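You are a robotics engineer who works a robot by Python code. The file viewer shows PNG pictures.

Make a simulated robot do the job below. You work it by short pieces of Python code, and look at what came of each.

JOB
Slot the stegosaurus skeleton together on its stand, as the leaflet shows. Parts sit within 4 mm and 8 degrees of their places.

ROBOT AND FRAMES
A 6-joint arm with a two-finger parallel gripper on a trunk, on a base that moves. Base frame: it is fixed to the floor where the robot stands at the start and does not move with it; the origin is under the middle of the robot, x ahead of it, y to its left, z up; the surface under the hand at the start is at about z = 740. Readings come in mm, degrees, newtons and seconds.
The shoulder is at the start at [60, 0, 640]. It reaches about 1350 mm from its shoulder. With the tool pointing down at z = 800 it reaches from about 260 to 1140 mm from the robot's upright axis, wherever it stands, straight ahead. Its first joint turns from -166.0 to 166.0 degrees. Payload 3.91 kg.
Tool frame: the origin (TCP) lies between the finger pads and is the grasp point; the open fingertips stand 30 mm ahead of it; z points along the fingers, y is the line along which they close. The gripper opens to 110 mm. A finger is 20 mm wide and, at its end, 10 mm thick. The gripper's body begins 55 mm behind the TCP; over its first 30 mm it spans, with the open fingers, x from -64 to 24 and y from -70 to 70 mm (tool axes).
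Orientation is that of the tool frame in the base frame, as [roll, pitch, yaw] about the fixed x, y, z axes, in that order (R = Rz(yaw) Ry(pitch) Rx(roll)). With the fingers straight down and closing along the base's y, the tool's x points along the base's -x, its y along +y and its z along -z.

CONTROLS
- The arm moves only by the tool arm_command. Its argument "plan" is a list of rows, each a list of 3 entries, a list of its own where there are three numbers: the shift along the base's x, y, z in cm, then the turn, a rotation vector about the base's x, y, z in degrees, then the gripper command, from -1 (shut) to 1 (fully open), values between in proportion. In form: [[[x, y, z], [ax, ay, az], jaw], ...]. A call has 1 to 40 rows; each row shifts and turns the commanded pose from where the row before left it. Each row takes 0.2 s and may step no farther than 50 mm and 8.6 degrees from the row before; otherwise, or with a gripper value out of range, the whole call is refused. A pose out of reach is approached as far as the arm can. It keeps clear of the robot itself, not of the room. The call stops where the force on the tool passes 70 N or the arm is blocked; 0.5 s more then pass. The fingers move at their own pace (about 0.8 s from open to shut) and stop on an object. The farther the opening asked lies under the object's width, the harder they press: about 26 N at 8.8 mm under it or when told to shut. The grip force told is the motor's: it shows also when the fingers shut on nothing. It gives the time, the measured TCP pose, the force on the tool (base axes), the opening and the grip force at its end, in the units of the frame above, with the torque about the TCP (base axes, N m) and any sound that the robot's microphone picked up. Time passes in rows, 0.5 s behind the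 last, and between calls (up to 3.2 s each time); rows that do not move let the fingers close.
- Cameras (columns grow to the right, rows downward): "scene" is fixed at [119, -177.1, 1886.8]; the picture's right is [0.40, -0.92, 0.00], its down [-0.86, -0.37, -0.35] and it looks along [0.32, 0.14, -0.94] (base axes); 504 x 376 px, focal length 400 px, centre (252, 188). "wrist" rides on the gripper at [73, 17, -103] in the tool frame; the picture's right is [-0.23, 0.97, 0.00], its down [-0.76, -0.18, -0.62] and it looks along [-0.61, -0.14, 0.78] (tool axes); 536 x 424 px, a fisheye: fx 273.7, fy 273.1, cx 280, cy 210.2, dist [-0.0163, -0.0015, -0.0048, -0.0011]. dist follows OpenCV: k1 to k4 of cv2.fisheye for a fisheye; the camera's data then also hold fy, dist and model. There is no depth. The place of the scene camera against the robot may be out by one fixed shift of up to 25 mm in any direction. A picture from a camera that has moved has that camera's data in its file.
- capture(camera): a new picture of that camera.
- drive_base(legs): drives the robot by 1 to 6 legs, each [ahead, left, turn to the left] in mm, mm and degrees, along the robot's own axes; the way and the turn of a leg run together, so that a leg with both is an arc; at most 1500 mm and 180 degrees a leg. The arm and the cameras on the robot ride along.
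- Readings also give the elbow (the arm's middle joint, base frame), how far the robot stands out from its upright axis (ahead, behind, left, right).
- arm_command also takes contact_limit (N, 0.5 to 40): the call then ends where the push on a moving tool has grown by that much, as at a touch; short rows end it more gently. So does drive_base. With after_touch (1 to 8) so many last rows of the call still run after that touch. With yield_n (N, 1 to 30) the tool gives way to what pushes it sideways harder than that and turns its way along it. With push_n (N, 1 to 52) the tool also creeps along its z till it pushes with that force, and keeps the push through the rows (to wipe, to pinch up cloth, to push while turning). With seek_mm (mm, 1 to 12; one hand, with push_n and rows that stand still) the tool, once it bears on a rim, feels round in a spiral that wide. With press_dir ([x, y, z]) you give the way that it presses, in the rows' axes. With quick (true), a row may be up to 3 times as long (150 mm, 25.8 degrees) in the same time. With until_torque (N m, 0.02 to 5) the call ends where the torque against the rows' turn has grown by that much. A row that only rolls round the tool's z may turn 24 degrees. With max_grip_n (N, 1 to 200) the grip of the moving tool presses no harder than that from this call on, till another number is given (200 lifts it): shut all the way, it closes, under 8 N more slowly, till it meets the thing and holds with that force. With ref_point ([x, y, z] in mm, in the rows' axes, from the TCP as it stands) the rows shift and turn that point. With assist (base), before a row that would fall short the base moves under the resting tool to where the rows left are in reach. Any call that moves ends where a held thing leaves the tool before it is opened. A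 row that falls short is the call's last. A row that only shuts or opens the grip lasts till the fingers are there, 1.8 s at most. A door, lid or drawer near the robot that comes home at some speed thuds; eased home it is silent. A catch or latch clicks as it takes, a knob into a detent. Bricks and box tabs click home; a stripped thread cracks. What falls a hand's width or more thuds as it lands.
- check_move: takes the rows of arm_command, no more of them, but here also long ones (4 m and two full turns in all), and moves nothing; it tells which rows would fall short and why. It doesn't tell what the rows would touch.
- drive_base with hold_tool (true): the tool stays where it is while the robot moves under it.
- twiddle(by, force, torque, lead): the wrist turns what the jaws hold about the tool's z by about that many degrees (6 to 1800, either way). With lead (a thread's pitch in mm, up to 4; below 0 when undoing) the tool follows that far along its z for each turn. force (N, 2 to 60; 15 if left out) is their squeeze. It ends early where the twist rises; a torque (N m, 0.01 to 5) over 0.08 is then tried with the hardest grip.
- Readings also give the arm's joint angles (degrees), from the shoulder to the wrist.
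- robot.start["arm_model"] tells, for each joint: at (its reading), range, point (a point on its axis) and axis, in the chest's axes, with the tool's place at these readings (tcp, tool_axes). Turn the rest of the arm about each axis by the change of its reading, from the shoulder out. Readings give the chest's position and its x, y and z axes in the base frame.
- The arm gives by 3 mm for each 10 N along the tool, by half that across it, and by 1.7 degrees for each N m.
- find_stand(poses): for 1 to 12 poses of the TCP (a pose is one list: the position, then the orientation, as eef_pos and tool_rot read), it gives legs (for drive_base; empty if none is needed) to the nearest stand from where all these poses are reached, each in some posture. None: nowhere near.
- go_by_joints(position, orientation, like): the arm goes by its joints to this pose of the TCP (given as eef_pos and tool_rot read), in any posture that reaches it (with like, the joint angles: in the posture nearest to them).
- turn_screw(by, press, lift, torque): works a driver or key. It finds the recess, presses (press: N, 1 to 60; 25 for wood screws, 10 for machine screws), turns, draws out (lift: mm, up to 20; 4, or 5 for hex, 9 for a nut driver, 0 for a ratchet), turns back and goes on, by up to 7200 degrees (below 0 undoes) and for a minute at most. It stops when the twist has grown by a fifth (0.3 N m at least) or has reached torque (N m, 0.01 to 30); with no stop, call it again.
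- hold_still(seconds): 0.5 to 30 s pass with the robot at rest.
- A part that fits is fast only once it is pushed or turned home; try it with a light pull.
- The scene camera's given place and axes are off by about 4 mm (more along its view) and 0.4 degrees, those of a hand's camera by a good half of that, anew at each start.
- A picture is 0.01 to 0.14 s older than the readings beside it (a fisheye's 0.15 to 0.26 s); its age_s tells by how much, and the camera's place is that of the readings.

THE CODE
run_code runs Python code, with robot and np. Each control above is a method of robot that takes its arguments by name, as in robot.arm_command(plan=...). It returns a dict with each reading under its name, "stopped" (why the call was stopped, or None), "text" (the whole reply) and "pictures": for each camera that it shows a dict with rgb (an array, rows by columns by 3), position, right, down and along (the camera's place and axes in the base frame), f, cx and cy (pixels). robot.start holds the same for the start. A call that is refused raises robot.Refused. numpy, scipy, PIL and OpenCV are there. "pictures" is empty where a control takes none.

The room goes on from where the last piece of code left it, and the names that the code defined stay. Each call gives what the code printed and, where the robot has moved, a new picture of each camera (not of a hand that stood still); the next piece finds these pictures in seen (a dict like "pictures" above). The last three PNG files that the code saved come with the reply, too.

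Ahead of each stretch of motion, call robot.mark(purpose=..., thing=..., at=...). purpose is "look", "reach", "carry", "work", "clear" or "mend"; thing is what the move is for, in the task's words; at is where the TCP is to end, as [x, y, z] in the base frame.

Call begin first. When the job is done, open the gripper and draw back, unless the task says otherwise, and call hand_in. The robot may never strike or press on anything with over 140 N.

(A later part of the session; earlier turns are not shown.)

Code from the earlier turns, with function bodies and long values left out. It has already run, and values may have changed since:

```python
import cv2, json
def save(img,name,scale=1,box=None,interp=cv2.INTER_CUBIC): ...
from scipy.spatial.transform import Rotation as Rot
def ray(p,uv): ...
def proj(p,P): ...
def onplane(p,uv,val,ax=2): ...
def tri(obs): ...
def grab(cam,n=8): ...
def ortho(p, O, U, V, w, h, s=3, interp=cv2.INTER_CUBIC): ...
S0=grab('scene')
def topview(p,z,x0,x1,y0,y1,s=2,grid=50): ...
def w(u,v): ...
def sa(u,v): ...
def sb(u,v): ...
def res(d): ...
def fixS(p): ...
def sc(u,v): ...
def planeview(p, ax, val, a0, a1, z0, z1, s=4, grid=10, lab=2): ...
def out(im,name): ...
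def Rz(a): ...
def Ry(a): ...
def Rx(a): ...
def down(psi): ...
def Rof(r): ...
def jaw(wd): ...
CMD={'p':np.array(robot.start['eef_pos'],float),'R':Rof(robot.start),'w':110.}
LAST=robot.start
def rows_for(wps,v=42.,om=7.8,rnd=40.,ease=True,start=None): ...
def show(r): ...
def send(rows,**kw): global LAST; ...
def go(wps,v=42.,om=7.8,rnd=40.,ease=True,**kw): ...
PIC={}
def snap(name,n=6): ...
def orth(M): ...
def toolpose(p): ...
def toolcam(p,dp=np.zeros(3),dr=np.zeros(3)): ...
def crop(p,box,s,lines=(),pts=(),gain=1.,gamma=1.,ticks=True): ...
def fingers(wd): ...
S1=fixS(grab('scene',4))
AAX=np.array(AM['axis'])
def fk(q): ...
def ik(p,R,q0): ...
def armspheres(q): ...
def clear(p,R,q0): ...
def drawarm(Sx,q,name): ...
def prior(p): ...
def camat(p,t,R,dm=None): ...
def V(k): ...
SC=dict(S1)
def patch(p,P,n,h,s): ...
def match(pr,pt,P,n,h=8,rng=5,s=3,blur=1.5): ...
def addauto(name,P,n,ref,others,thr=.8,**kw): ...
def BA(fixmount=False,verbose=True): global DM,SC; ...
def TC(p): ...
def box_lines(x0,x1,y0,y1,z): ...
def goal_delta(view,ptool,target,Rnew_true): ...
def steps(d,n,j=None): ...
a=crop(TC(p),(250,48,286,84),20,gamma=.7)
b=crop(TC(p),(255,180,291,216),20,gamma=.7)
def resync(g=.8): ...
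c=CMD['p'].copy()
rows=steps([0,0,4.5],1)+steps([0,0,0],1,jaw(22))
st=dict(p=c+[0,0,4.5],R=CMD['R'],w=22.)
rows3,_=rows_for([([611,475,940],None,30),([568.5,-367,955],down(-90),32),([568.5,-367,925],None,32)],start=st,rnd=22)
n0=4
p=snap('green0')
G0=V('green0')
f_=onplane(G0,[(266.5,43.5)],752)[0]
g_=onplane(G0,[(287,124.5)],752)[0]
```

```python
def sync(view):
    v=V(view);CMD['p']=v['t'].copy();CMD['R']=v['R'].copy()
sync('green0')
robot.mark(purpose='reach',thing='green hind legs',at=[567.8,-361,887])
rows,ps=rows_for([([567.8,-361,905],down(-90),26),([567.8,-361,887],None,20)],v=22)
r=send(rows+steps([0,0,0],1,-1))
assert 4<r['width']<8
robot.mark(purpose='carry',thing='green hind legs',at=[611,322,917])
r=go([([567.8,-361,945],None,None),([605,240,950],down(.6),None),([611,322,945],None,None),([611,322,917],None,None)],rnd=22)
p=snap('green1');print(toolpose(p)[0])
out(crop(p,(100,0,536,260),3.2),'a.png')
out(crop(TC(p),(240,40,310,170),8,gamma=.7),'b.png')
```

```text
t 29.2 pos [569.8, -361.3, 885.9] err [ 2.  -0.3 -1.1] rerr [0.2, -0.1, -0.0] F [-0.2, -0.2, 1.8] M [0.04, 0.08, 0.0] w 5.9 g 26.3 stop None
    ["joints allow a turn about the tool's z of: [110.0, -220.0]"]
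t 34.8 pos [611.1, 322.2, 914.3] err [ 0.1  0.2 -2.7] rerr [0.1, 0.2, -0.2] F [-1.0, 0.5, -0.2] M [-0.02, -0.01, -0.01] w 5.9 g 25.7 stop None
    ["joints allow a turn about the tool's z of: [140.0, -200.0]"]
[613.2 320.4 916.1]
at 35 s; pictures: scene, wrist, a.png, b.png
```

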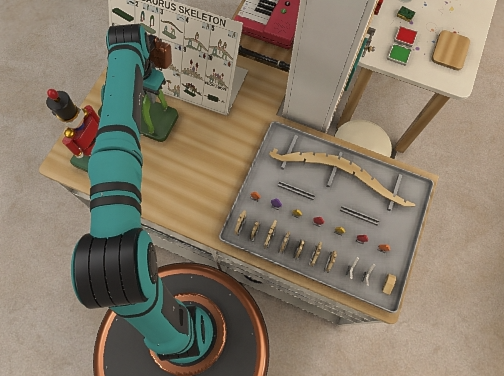

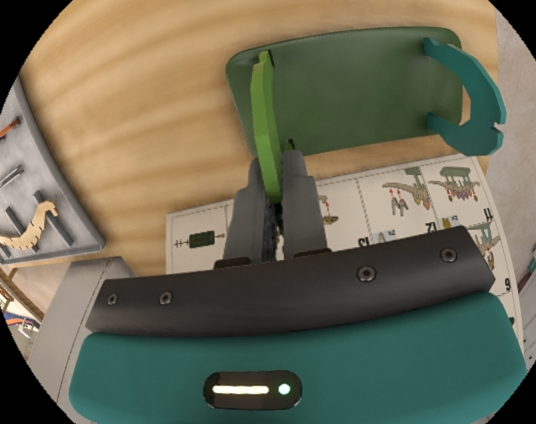

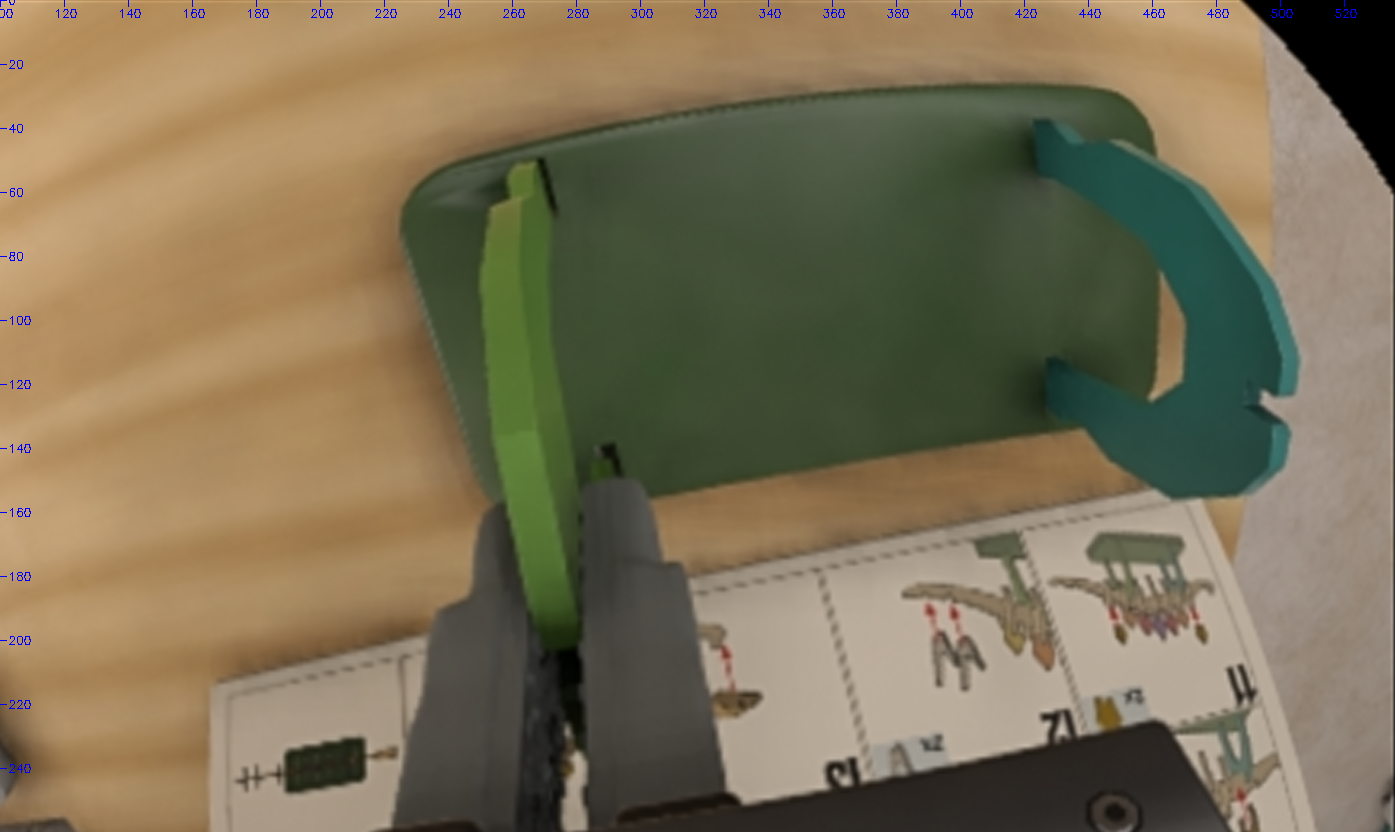

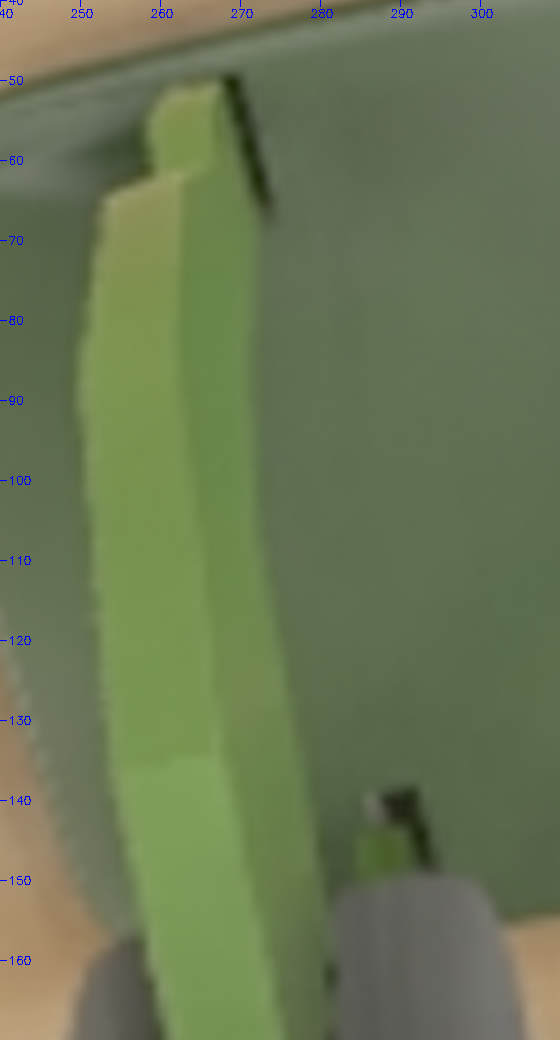

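```python
G1=PIC['green1']
a=crop(TC(G1),(250,40,286,76),20,gamma=.7);b=crop(TC(G1),(270,124,306,160),20,gamma=.7)
out(np.concatenate([a,b],1),'a.png')
for nm,uvs in {'slotN':[(269.5,49.3),(274.3,67.5)],'slotF':[(285.3,139.2),(292.2,138.3)]}.items():
    print(nm,onplane(TC(G1),uvs,146.8).round(2).tolist())
print('footN',onplane(TC(G1),[(260.8,51.5),(267.6,50.2),(272.2,67.5)],139.7).round(2).tolist(),'footF',onplane(TC(G1),[(284,143.7),(290.5,142.5)],139.7).round(2).tolist())
out(planeview(V('green1'),1,472.5,550,680,755,895,7),'b.png')
```

```text
slotN [[54.52, 5.05, 146.8], [36.82, 5.15, 146.8]]
slotF [[-35.89, -1.03, 146.8], [-36.42, 5.82, 146.8]]
footN [[54.9, -2.21, 139.7], [54.62, 3.66, 139.7], [38.25, 3.76, 139.7]] footF [[-37.24, -2.76, 139.7], [-37.36, 3.64, 139.7]]
at 35 s; pictures: a.png, b.png
```

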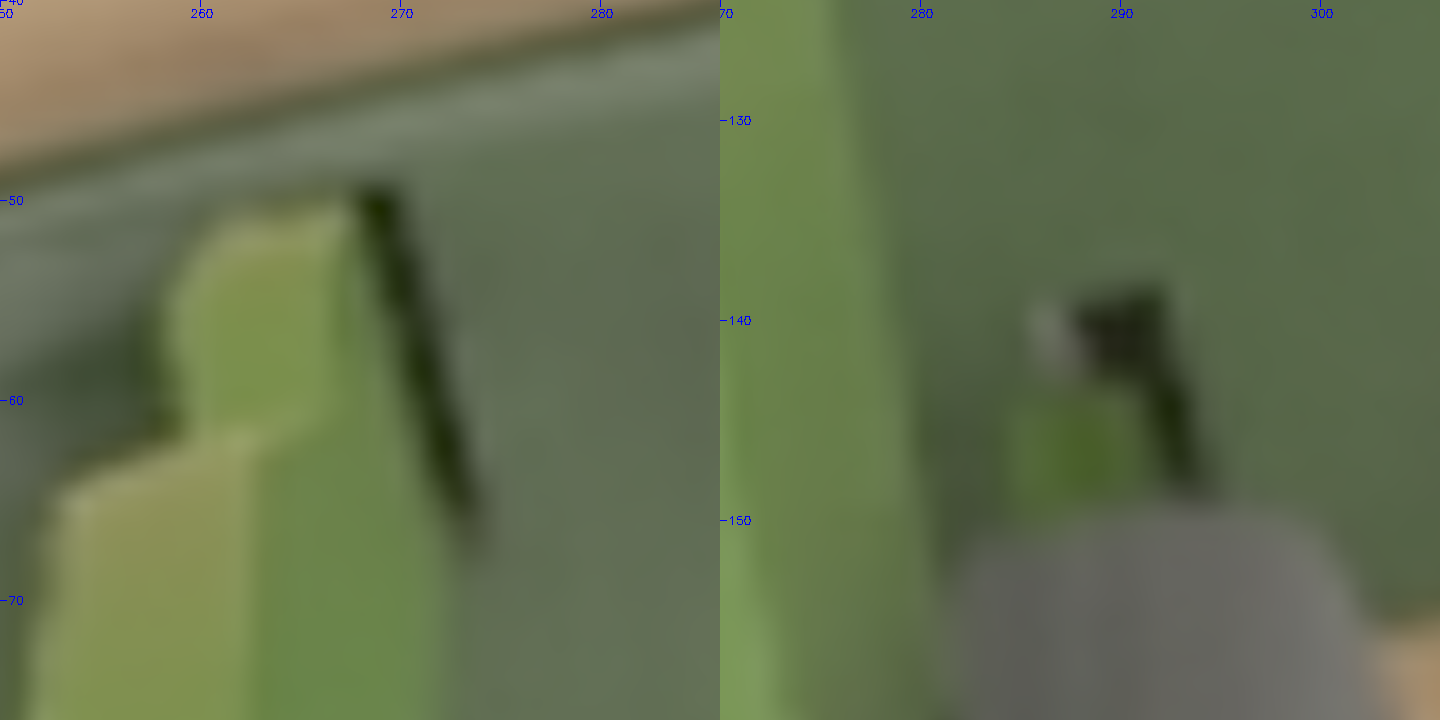

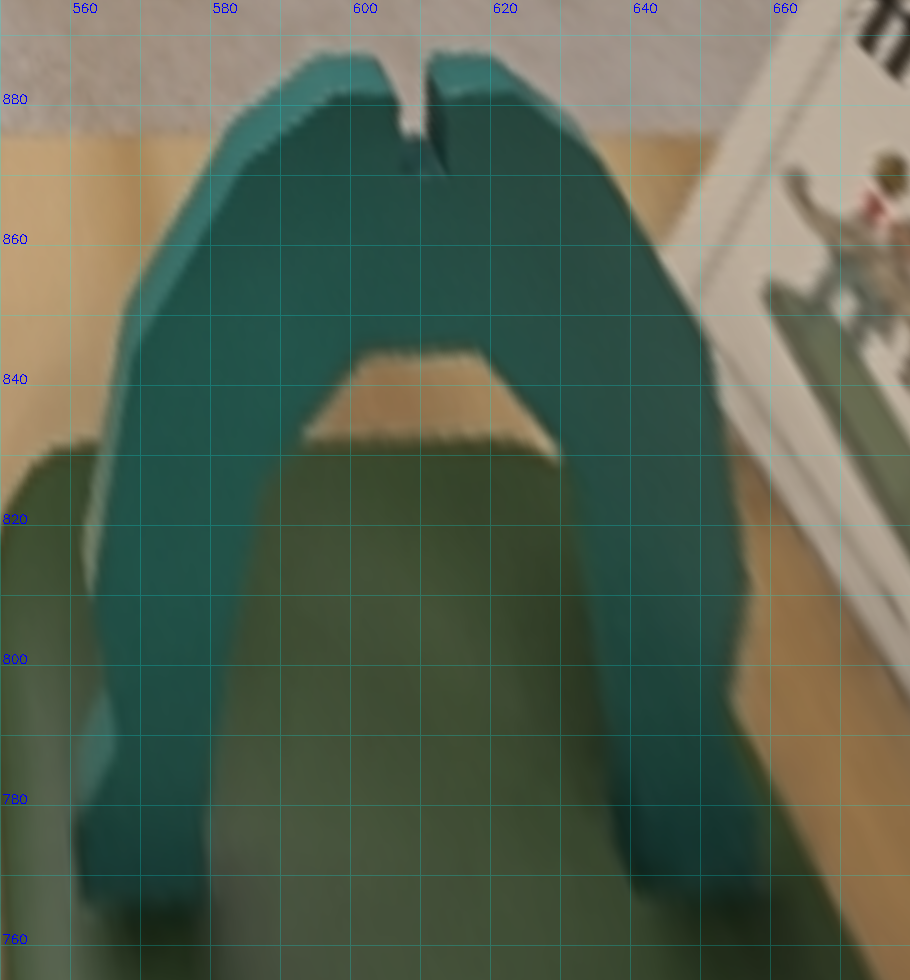

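```python
sync('green1')
robot.mark(purpose='carry',thing='green hind legs',at=[612.5,323,891])
z0=CMD['p'][2]
r=send([[[.12,.09,-.3],[0,0,.35],-1]]+steps([0,0,-12],6)+steps([0,0,-15],5),contact_limit=7)
CMD['R']=Rz(.35)@CMD['R'] if r['stopped'] else CMD['R']
p=snap('green2');print(toolpose(p)[0])
a=crop(TC(p),(250,40,286,76),20,gamma=.7);b=crop(TC(p),(270,124,306,160),20,gamma=.7)
out(np.concatenate([a,b],1),'a.png')
```

```text
t 36.9 pos [613.9, 321.9, 905.2] err [0. 0. 0.] rerr [-0.08, 0.06, 0.52] F [-0.9, 0.2, 1.8] M [0.03, 0.03, -0.02] w 5.9 g 25.7 stop stopped in row 8: the force on the tool changed by as much as was asked; the commanded pose now lies on the row's line, as far along as the tool got
    ["joints allow a turn about the tool's z of: [140.0, -200.0]", "stopped in row 8: the force on the tool changed by as much as was asked; the commanded pose now lies on the row's line, as far along as the tool got"]
[615.3 322.3 906. ]
at 37 s; pictures: scene, wrist, a.png
```

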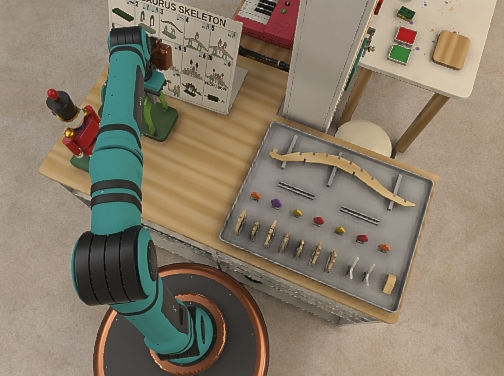

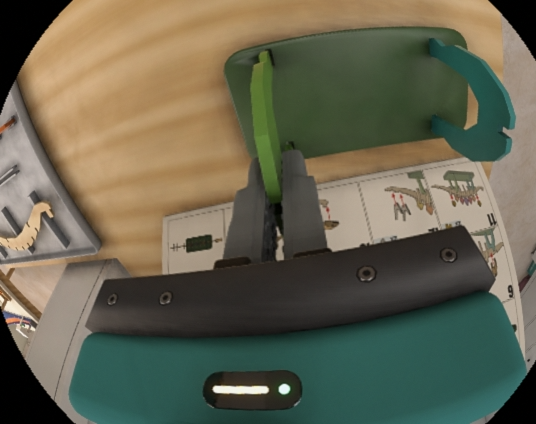

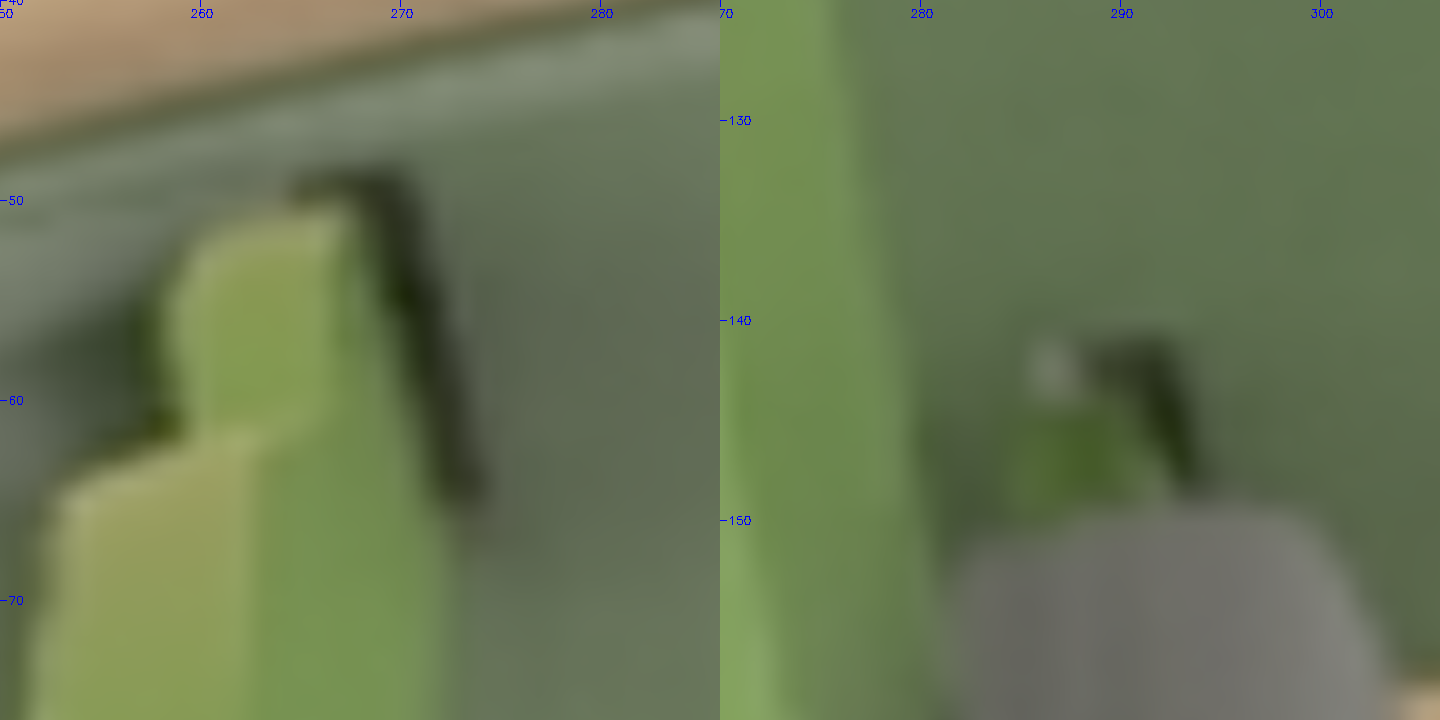

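```python
robot.mark(purpose='work',thing='green hind legs',at=[613,324,889])
r=send(steps([-1.1,.8,0],2)+steps([0,2.1,0],5)+steps([0,0,0],2),push_n=3)
p=snap('green3');print(toolpose(p)[0])
a=crop(TC(p),(250,40,286,76),20,gamma=.7);b=crop(TC(p),(270,124,306,160),20,gamma=.7)
out(np.concatenate([a,b],1),'a.png')
```

```text
t 38.9 pos [612.0, 324.2, 903.8] err [0. 0. 0.] rerr [-0.18, 0.06, 0.08] F [0.5, -0.1, -0.7] M [-0.1, 0.0, -0.05] w 5.9 g 26.3 stop None
    ['mean force: [-0.08, -0.59, 0.4]', "joints allow a turn about the tool's z of: [140.0, -200.0]"]
[614.4 325.1 904.3]
at 39 s; pictures: scene, wrist, a.png
```

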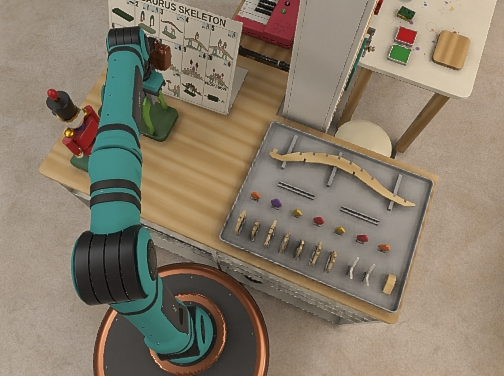

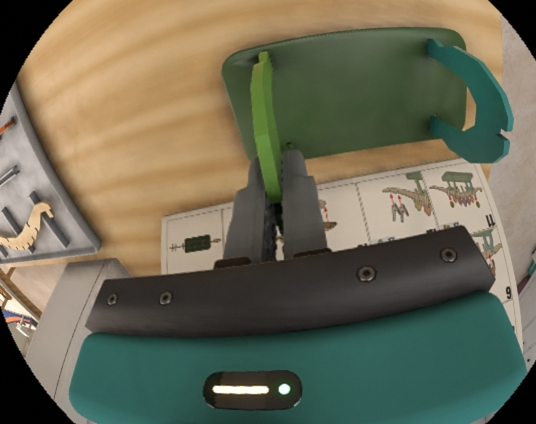

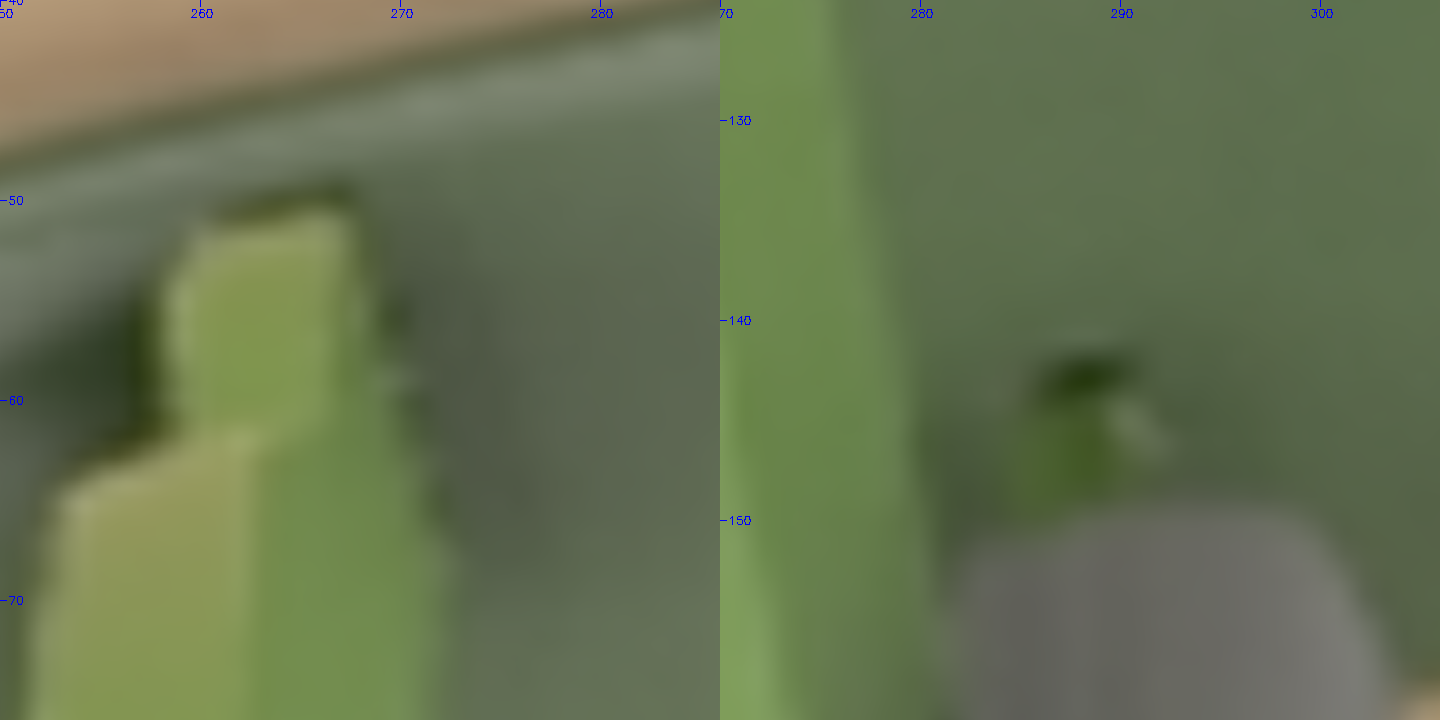

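```python
r=send(steps([0,0,-3],2)+steps([0,0,-21],7),contact_limit=16)
p=snap('green4');print(toolpose(p)[0])
a=crop(TC(p),(250,40,286,76),20,gamma=.7);b=crop(TC(p),(270,124,306,160),20,gamma=.7)
out(np.concatenate([a,b],1),'a.png')
```

```text
t 41.5 pos [614.0, 323.5, 890.6] err [0. 0. 0.] rerr [0.12, -0.13, -0.13] F [0.3, -1.3, 2.8] M [-0.22, -0.05, -0.05] w 5.9 g 26.3 stop stopped in row 9: the force on the tool changed by as much as was asked; the commanded pose now lies on the row's line, as far along as the tool got
    ["joints allow a turn about the tool's z of: [140.0, -200.0]", "stopped in row 9: the force on the tool changed by as much as was asked; the commanded pose now lies on the row's line, as far along as the tool got"]
[613.5 324.7 890.2]
at 41 s; pictures: scene, wrist, a.png
```

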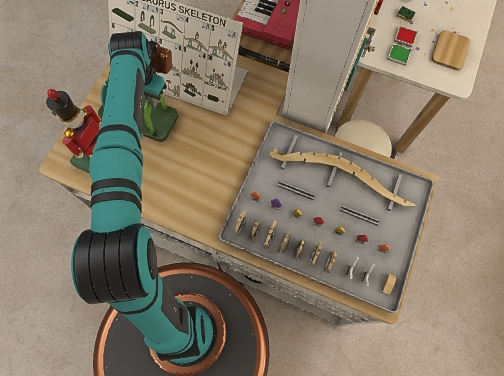

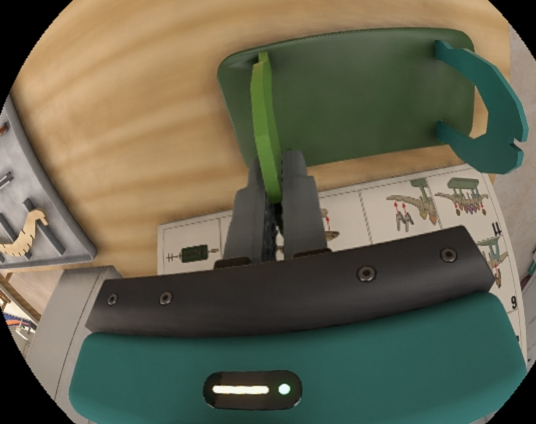

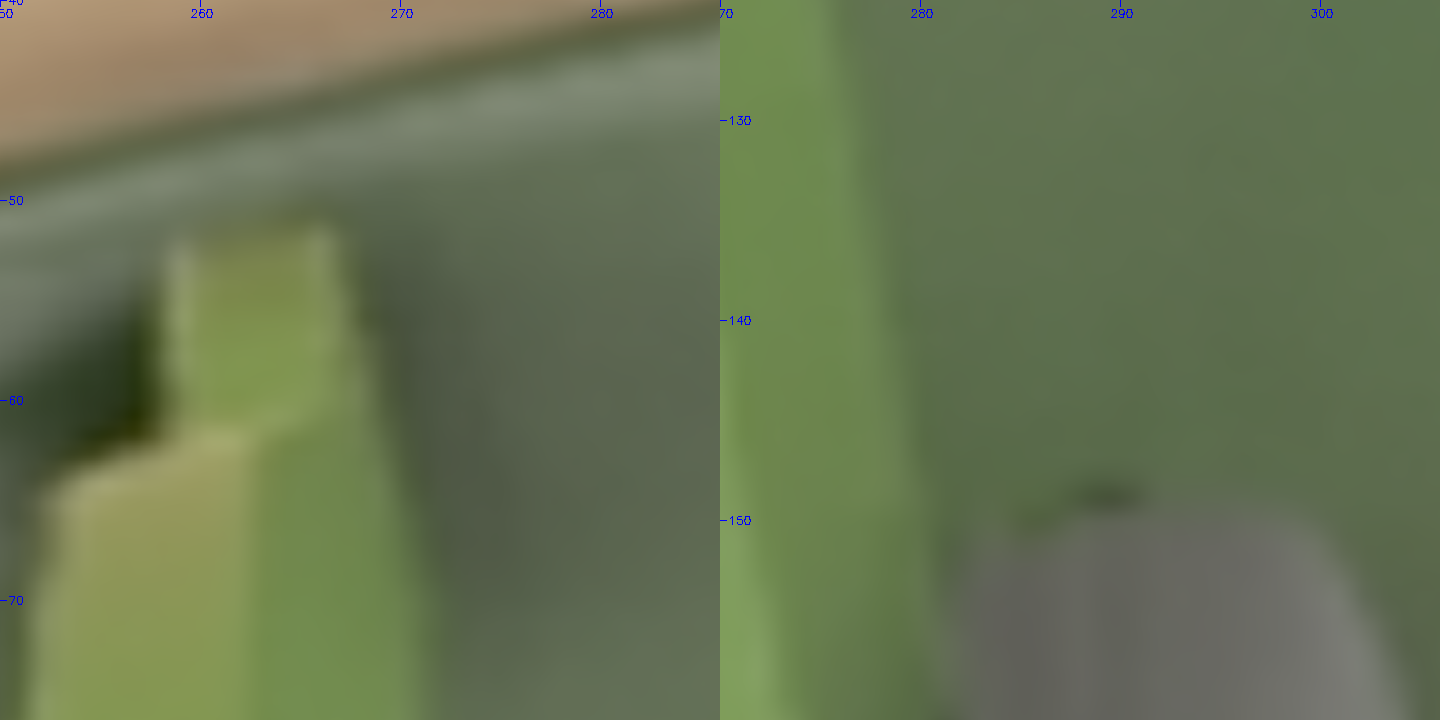

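```python
def scene(n=4):
    g=grab('scene',n);s=dict(SC);s['rgb']=g['rgb'];s['f32']=g['f32'];return s
def withimg(g):
    s=dict(SC);s['rgb']=g['rgb'];s['f32']=g['f32'];return s
S2=scene()
def boxl(x0,x1,y0,y1,z0,z1):
    return [box_lines(x0,x1,y0,y1,z0),box_lines(x0,x1,y0,y1,z1)]+[[[x,y,z0],[x,y,z1]] for x in(x0,x1) for y in(y0,y1)]
def tw(L,t,R): return [np.array(l,float)@R.T+t for l in L]
B=boxl(-64,24,-70,70,-55,-85)
v0=V('teal0');v1=V('green4');v2=V('start')
out(crop(withimg(S1),(265,90,375,200),9,tw(B+fingers(44),v0['t'],v0['R']),gamma=.8),'a.png')
out(crop(S2,(95,15,205,125),9,tw(B,v1['t'],v1['R']),gamma=.8),'b.png')
out(crop(withimg(S0),(205,25,315,135),9,tw(B+fingers(110),v2['t'],v2['R']),gamma=.8),'c.png')
```

```text
at 41 s; pictures: a.png, b.png, c.png
```

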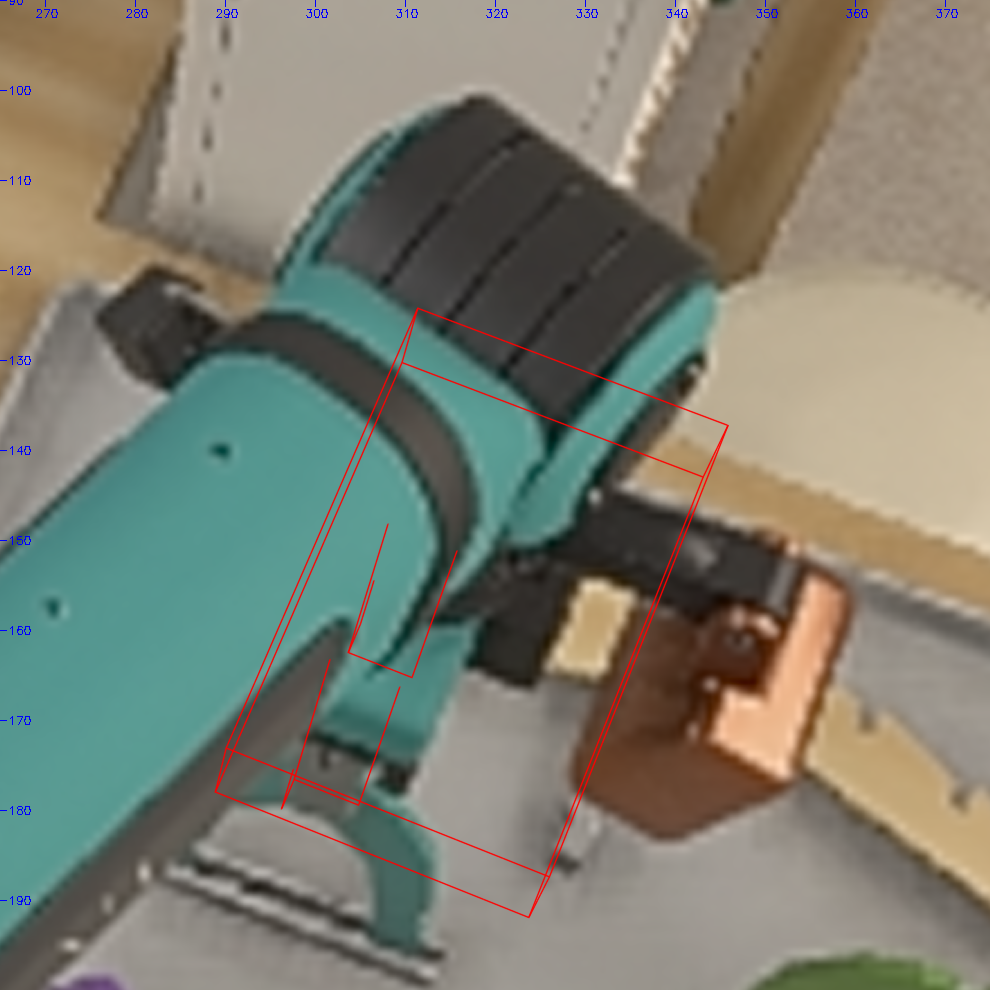

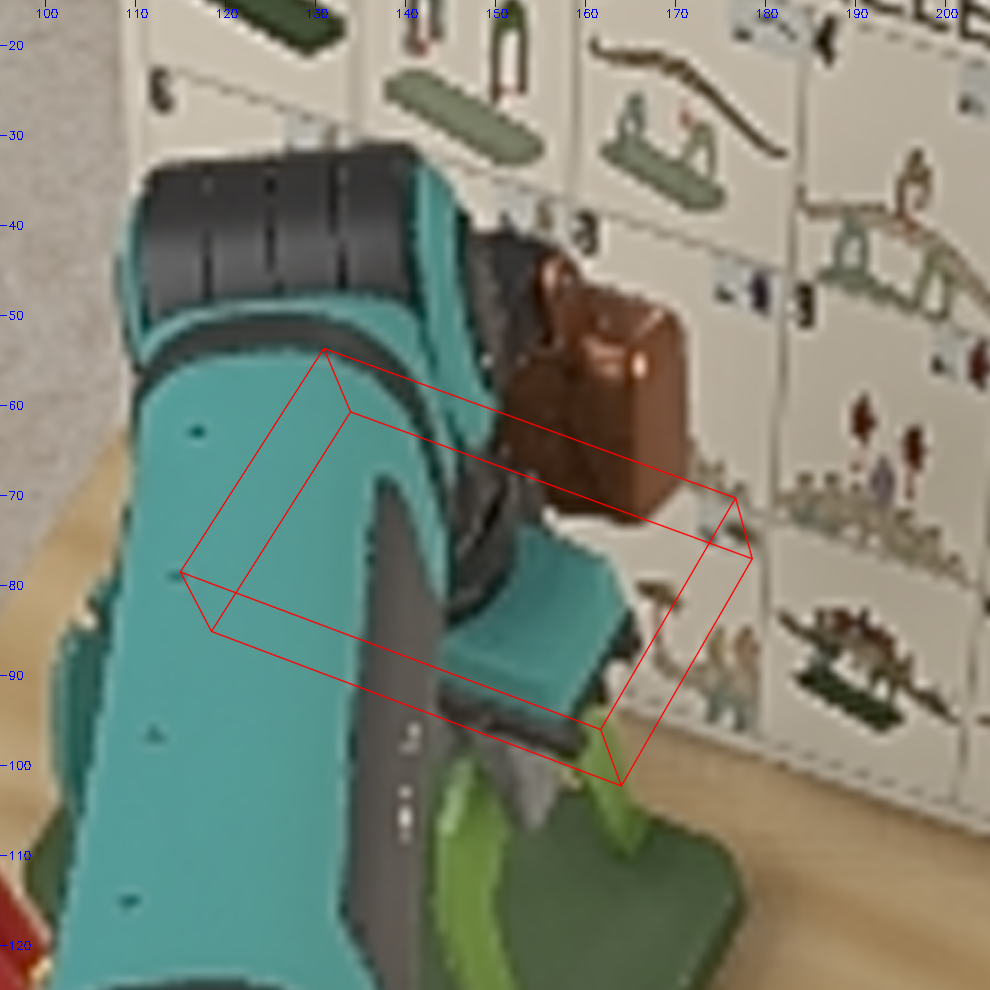

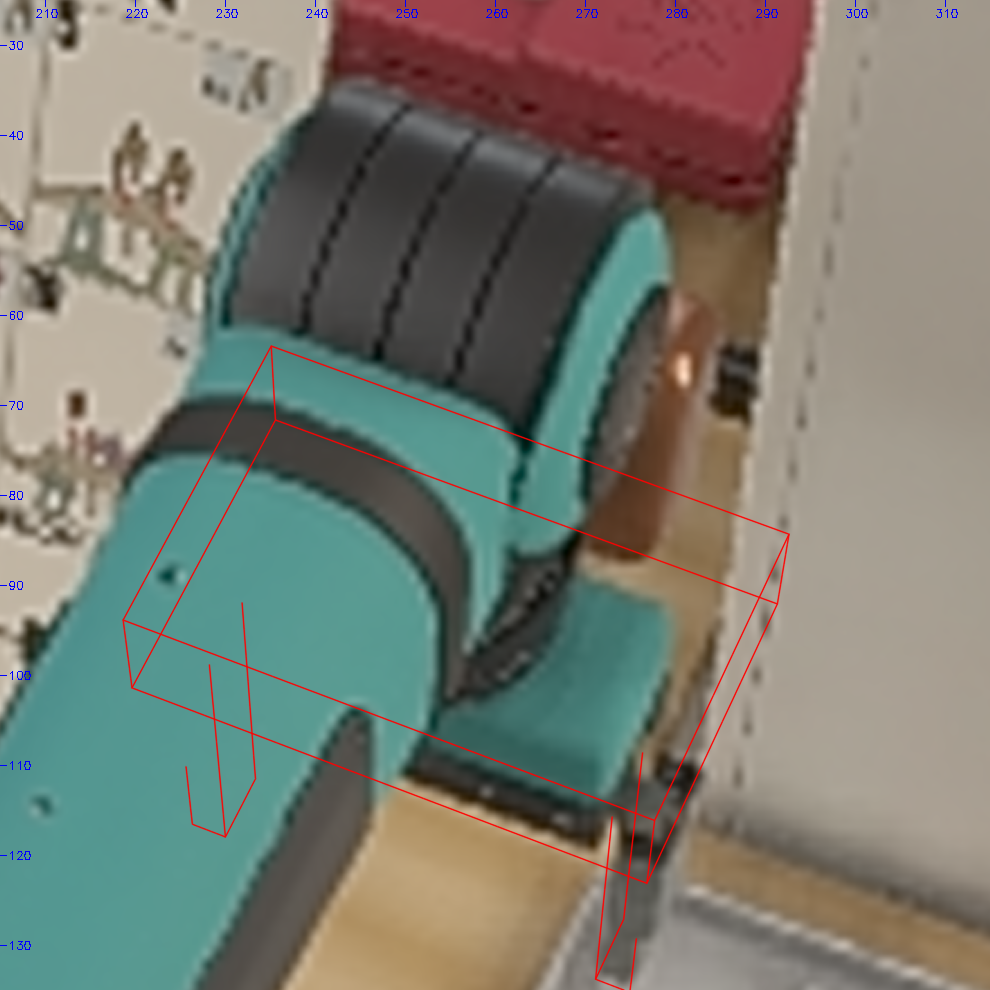

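```python
def intool(s,v):
    q=dict(s);q['position']=v['R'].T@(s['position']-v['t'])
    for a in('right','down','along'): q[a]=v['R'].T@s[a]
    return q
A_=intool(withimg(S1),v0);B_=intool(S2,v1);C_=intool(withimg(S0),v2)
for nm,uv in {'a':(359.5,156),'b':(352.5,176.5),'c':(339,183.5),'d':(328.5,177),'e':(344,171),'f':(354,152),'cam1':(276,125),'cam2':(283,119.5),'cam3':(283,133)}.items():
    print(nm,[onplane(A_,uv,z)[0].round(0).tolist() for z in(-70,-100,-130,-160)])
for nm,uv in {'a':(169.5,48.5),'b':(171.5,68.5),'c':(165.5,73),'d':(155,72),'e':(165.5,56),'f':(157,43)}.items():
    print(nm,[onplane(B_,uv,z)[0].round(0).tolist() for z in(-70,-100,-130,-160)])
# nutcracker's hand seen by the wrist camera and the scene camera
print(tri([(V('teal3'),(78,2)),(SC,sc(497,381))]))
print('base corner',onplane(V('teal3'),[(126,25)],762),onplane(SC,[sc(668,555),sc(283,640),sc(535,760)],762))
for z in [1020,1040,1060,1080]: print(z,onplane(SC,[sc(160,165),sc(190,210)],z).round(0).tolist())
for z in [920,940,960]: print(z,onplane(SC,[sc(245,495),sc(405,262)],z).round(0).tolist())
for z in [820,840,860]: print(z,onplane(SC,[sc(350,595),sc(495,378)],z).round(0).tolist())
print('feet',onplane(SC,[sc(495,640),sc(540,572)],770))
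out(crop(V('teal3'),(20,0,220,60),7,gamma=.8),'a.png')
```

```text
a [[-111.0, 44.0, -70.0], [-108.0, 28.0, -100.0], [-105.0, 11.0, -130.0], [-103.0, -6.0, -160.0]]
b [[-112.0, -13.0, -70.0], [-109.0, -28.0, -100.0], [-107.0, -42.0, -130.0], [-104.0, -57.0, -160.0]]
c [[-89.0, -42.0, -70.0], [-87.0, -56.0, -100.0], [-85.0, -69.0, -130.0], [-83.0, -83.0, -160.0]]
d [[-61.0, -37.0, -70.0], [-60.0, -50.0, -100.0], [-59.0, -64.0, -130.0], [-58.0, -78.0, -160.0]]
e [[-89.0, -8.0, -70.0], [-87.0, -22.0, -100.0], [-85.0, -37.0, -130.0], [-84.0, -52.0, -160.0]]
f [[-95.0, 49.0, -70.0], [-93.0, 32.0, -100.0], [-91.0, 16.0, -130.0], [-89.0, -1.0, -160.0]]
cam1 [[104.0, 42.0, -70.0], [99.0, 25.0, -100.0], [95.0, 9.0, -130.0], [90.0, -8.0, -160.0]]
cam2 [[94.0, 63.0, -70.0], [90.0, 46.0, -100.0], [85.0, 29.0, -130.0], [81.0, 11.0, -160.0]]
cam3 [[80.0, 28.0, -70.0], [76.0, 12.0, -100.0], [72.0, -4.0, -130.0], [68.0, -20.0, -160.0]]
a [[-131.0, -11.0, -70.0], [-111.0, -28.0, -100.0], [-91.0, -44.0, -130.0], [-71.0, -61.0, -160.0]]
b [[-73.0, -47.0, -70.0], [-55.0, -62.0, -100.0], [-37.0, -77.0, -130.0], [-19.0, -93.0, -160.0]]
c [[-53.0, -38.0, -70.0], [-36.0, -54.0, -100.0], [-18.0, -70.0, -130.0], [-1.0, -85.0, -160.0]]
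d [[-45.0, -10.0, -70.0], [-28.0, -27.0, -100.0], [-11.0, -43.0, -130.0], [7.0, -60.0, -160.0]]
e [[-104.0, -13.0, -70.0], [-85.0, -29.0, -100.0], [-66.0, -45.0, -130.0], [-46.0, -62.0, -160.0]]
f [[-134.0, 30.0, -70.0], [-114.0, 12.0, -100.0], [-94.0, -6.0, -130.0], [-74.0, -23.0, -160.0]]
(array([483. , 415.8, 883.8]), [array([-1.4,  6. ]), array([-1.2,  0.7])])
base corner [[485.5 378.4 762. ]] [[483.5 374.5 762. ]
 [380.9 507.5 762. ]
 [375.8 378.1 762. ]]
1020 [[466.0, 486.0, 1020.0], [455.0, 466.0, 1020.0]]
1040 [[459.0, 470.0, 1040.0], [447.0, 450.0, 1040.0]]
1060 [[451.0, 454.0, 1060.0], [440.0, 435.0, 1060.0]]
1080 [[444.0, 438.0, 1080.0], [433.0, 419.0, 1080.0]]
920 [[393.0, 454.0, 920.0], [505.0, 452.0, 920.0]]
940 [[387.0, 440.0, 940.0], [498.0, 439.0, 940.0]]
960 [[382.0, 427.0, 960.0], [490.0, 425.0, 960.0]]
820 [[397.0, 457.0, 820.0], [509.0, 454.0, 820.0]]
840 [[392.0, 444.0, 840.0], [502.0, 442.0, 840.0]]
860 [[387.0, 432.0, 860.0], [495.0, 430.0, 860.0]]
feet [[415.7 418.6 770. ]
 [451.6 417.4 770. ]]
at 41 s; pictures: a.png
```

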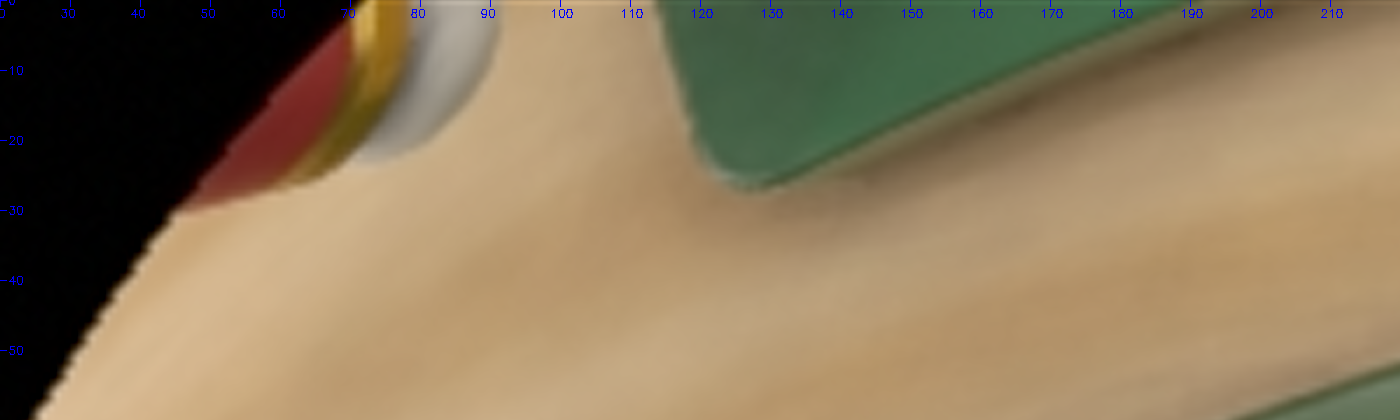

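```python
def circ(c,r,ax=2):
    t=np.linspace(0,2*np.pi,17);return np.array(c,float)+np.stack([r*np.cos(t),r*np.sin(t),0*t],1)
def nutlines(cx,cy):
    # heights follow from the scene picture for a given axis
    zz=lambda uv: onplane(SC,[uv],cy,1)[0]
    hand=zz(sc(492,374));hand2=zz(sc(347,590));sh=zz(sc(405,262));sh2=zz(sc(245,497));hat=zz(sc(190,208));pom=zz(sc(160,165))
    print(cy,'cuffs',hand,hand2,'sh',sh,sh2,'hat',hat,'pom',pom)
    return [circ(hand,12),circ(hand2,12),circ(sh,12),circ(sh2,12),circ(hat,29),circ(pom,13)]
ims=[]
for cy in (412,422,432):
    L=nutlines(433,cy);ims.append(crop(V('teal3'),(20,-20,160,50),4,L,gamma=.8))
out(np.concatenate(ims),'a.png')
L=nutlines(433,422)
out(np.concatenate([crop(withimg(S0),(35,80,135,185),7,L,gamma=.8),crop(S2,(35,80,135,185),7,L,gamma=.8)],1),'b.png')
```

```text
412 cuffs [485.2 412.  892.2] [379.9 412.  895.6] sh [482.5 412.  979.3] [375.9 412.  980.9] hat [ 429.8  412.  1090. ] pom [ 431.1  412.  1112.8]
422 cuffs [490.9 422.  876.1] [383.8 422.  879.5] sh [488.1 422.  964.6] [379.7 422.  966.2] hat [ 434.5  422.  1077.1] pom [ 435.9  422.  1100.2]
432 cuffs [496.6 432.  859.9] [387.8 432.  863.4] sh [493.8 432.  949.8] [383.6 432.  951.5] hat [ 439.3  432.  1064.1] pom [ 440.7  432.  1087.6]
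422 cuffs [490.9 422.  876.1] [383.8 422.  879.5] sh [488.1 422.  964.6] [379.7 422.  966.2] hat [ 434.5  422.  1077.1] pom [ 435.9  422.  1100.2]
at 41 s; pictures: a.png, b.png
```

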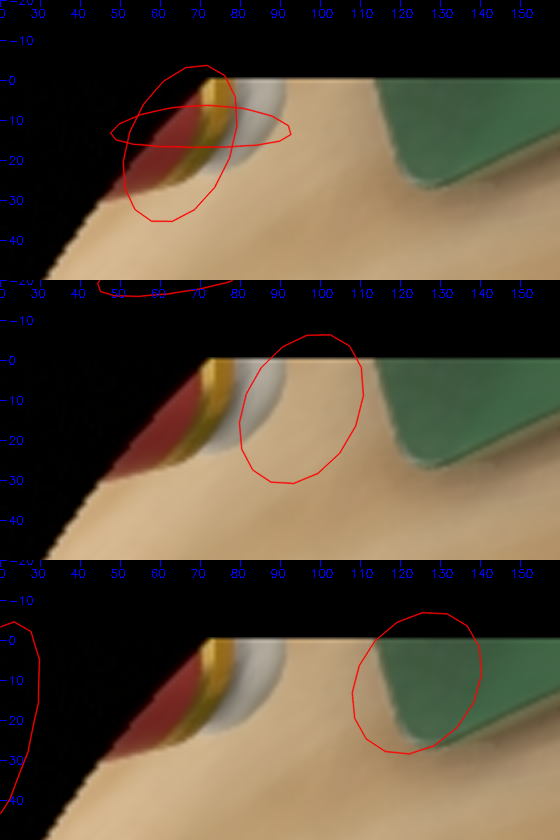

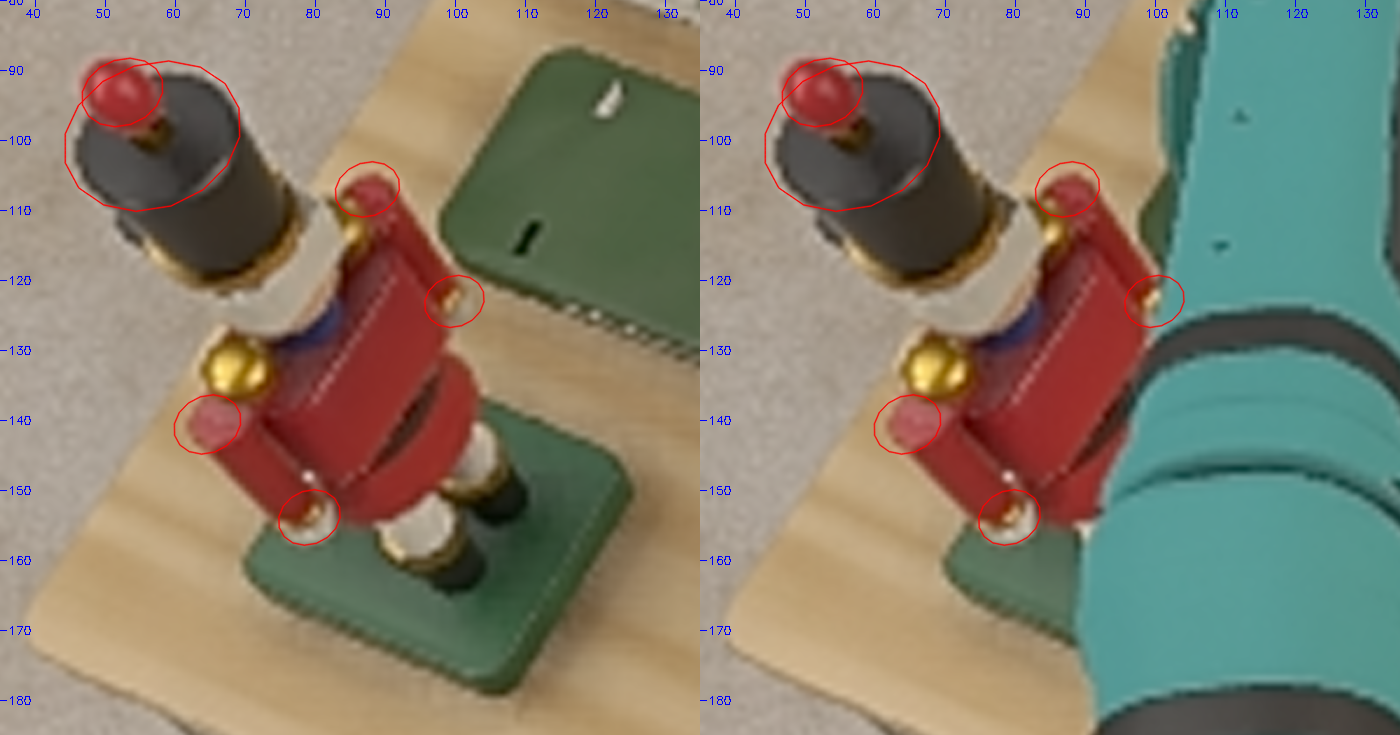

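```python
NUT=[((430,412,z),29) for z in range(1000,1081,16)]+[((431,412,1113),14)]+[((x,412,z),r) for x,r in((378,12),(484,12),(410,28),(452,28)) for z in range(875,976,20)]+[((431,412,z),40) for z in (800,830,860)]
def armspheres(q):
    tcp,Rt,pts,T=fk(q);sp=[]
    ax5=T[4][0]@AAX[4];e=pts[5]-ax5*550
    for u in np.linspace(0,1,40): sp.append((e+(pts[5]-e)*u,np.interp(u,[0,.42,.55,1],[55,50,38,36]),'fore'))
    ax6=T[5][0]@AAX[5]
    for d in(-15,0,15): sp.append((pts[5]+ax6*d,46,'wrist'))
    for z in(-170,-140,-110): sp.append((tcp+Rt@[0,0,z],42,'neck'))
    for y in(-45,-20,0,20,45): sp.append((tcp+Rt@[0,y,-78],30,'body'))
    sp.append((tcp+Rt@[80,20,-112],26,'cam'))
    for y in(-12,12):
        for z in(-88,-115): sp.append((tcp+Rt@[-86,y,z],30,'copper'))
    return sp
print('teal was',clear([611,475,870],down(.6),LAST['joint angles']))
SP=np.array([(651.5,-43),(651.5,-50),(665.5,-50),(665.5,-62),(651.5,-62),(651.5,-79),(685.5,-125.5),(685.5,-134.5),(702,-163),(702,-172.5),(713,-201),(713,-211),(719,-239),(719,-249),(717,-278.5),(717,-287.5),(707.7,-316.8),(707.7,-325.5),(693.4,-355),(693.4,-363.5),(675.3,-398),(665.3,-431),(665.3,-439.5),(661.3,-465.5),(661.2,-474),(660.5,-500),(654,-500),(642,-470),(648,-406),(679.5,-305.5),(678.8,-298),(684,-244),(675,-193),(660.5,-155),(660.5,-144),(635,-83),(635,-55),(643,-43)])
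m=cv2.moments(SP.astype(np.float32));print('area',m['m00'],'com',m['m10']/m['m00'],m['m01']/m['m00'])
al=np.radians(17.4);ph=np.radians(12)
e_=np.array([np.sin(al),np.cos(al),0]);c_=np.array([np.cos(al),-np.sin(al),0]);Z=np.array([0,0,1.])
tz=-Z*np.cos(ph)+e_*np.sin(ph);tx=e_*np.cos(ph)+Z*np.sin(ph)
Rg=np.stack([tx,c_,tz],1)
Gp=np.array([693.4,-363.5,764])-c_*15.3
tg=Gp-18.5*tz
Q=Rz(.5)@Ry(-90)
def placed(P): return (np.array(P,float)-[689,-301.9,764])@Q.T+[611.2,323.8,889.6]
tp=placed(tg);Rp=Q@Rg
print('pick',tg,'place',tp,'teal notch',placed([670.1,-149.4,764]))
qg=ik(tg,Rg,[28,10,0,100,0,70,70]);ql=ik(tg+[-25,0,110],Rg,qg);print(qg,ql)
qp,cl=clear(tp,Rp,[-30,0,0,130,-20,-45,90]);print(qp,cl)
qpre,cl=clear(tp+[0,0,45],Rp,qp);print(qpre,cl)
SPT=(np.c_[SP,np.full(len(SP),764.)]-tg)@Rg
for u in np.linspace(0,1,11):
    q=ql+(qpre-ql)*u;t,R,_,_=fk(q);P=SPT@R.T+t
    d=min(np.linalg.norm(c-np.array(a))-b-r for c,r,n in armspheres(q) for a,b in NUT)
    d2=min(np.linalg.norm(c-np.array(a))-b for c in P for a,b in NUT)
    print(round(u,1),t,'head',P[0],'tail',P[25],'maxx',P[:,0].max().round(),'minz',P[:,2].min().round(),round(d),round(d2))
```

```text
teal was (array([-40.7,  14.6,   0. ,  93.7,   0. ,  71.7,  40.1]), {'fore': 21, 'wrist': 112, 'neck': 88, 'body': 87, 'cam': 57, 'copper': 177})
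area 12934.54589660652 com 678.5350796231593 -260.4231937593079
pick [ 677.6 -362.6  782.1] place [593.6 262.9 878.2] teal notch [609.9 476.3 870.7]
[ 33.7  17.3   0.  100.   12.6  66.6  68.3] [34.8 12.2  0.  95.  11.8 76.7 69.5]
[-33.4  -5.    0.  142.1  26.7 -54.1  89.2] {'fore': 119, 'wrist': 96, 'neck': 98, 'body': 105, 'cam': 51, 'copper': 189}
[-33.4  -8.7   0.  139.5  29.1 -48.6  85.4] {'fore': 126, 'wrist': 105, 'neck': 105, 'body': 105, 'cam': 51, 'copper': 189}
0.0 [ 652.6 -362.6  892.1] head [626.5 -43.  874. ] tail [ 635.5 -500.   874. ] maxx 694.0 minz 874.0 504 452
0.1 [ 702.  -292.4  877.4] head [668.9  23.7 831.2] tail [ 692.  -431.4  867.6] maxx 742.0 minz 830.0 484 411
0.2 [ 739.9 -218.   868.2] head [706.2  94.  799.5] tail [ 735.3 -357.5  864.9] maxx 780.0 minz 796.0 458 376
0.3 [ 765.4 -141.3  864.2] head [735.9 167.  779.2] tail [ 764.5 -281.   865.5] maxx 805.0 minz 774.0 425 347
0.4 [777.4 -64.9 864.7] head [755.6 241.2 770.1] tail [ 779.3 -204.5  868.6] maxx 817.0 minz 763.0 387 322
0.5 [776.    8.8 869.2] head [763.7 314.6 771.7] tail [ 779.9 -130.7  873.6] maxx 815.0 minz 763.0 351 299
0.6 [761.3  77.5 876.9] head [758.8 384.7 783. ] tail [767.2 -62.  879.8] maxx 799.0 minz 772.0 294 276
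0.7 [734.3 139.  886.9] head [740.5 448.9 802.8] tail [742.3  -0.4 886.7] maxx 769.0 minz 790.0 224 250
0.8 [696.2 191.4 898.5] head [708.9 504.8 829.5] tail [707.1  52.2 893.7] maxx 727.0 minz 815.0 156 216
0.9 [648.7 233.  910.9] head [664.6 550.  861.5] tail [663.2  94.6 900.3] maxx 673.0 minz 846.0 96 171
1.0 [593.6 262.9 923.2] head [608.9 582.7 897.1] tail [612.9 125.7 906.1] maxx 613.0 minz 881.0 51 114
at 41 s; pictures: none, as the robot has not moved
```

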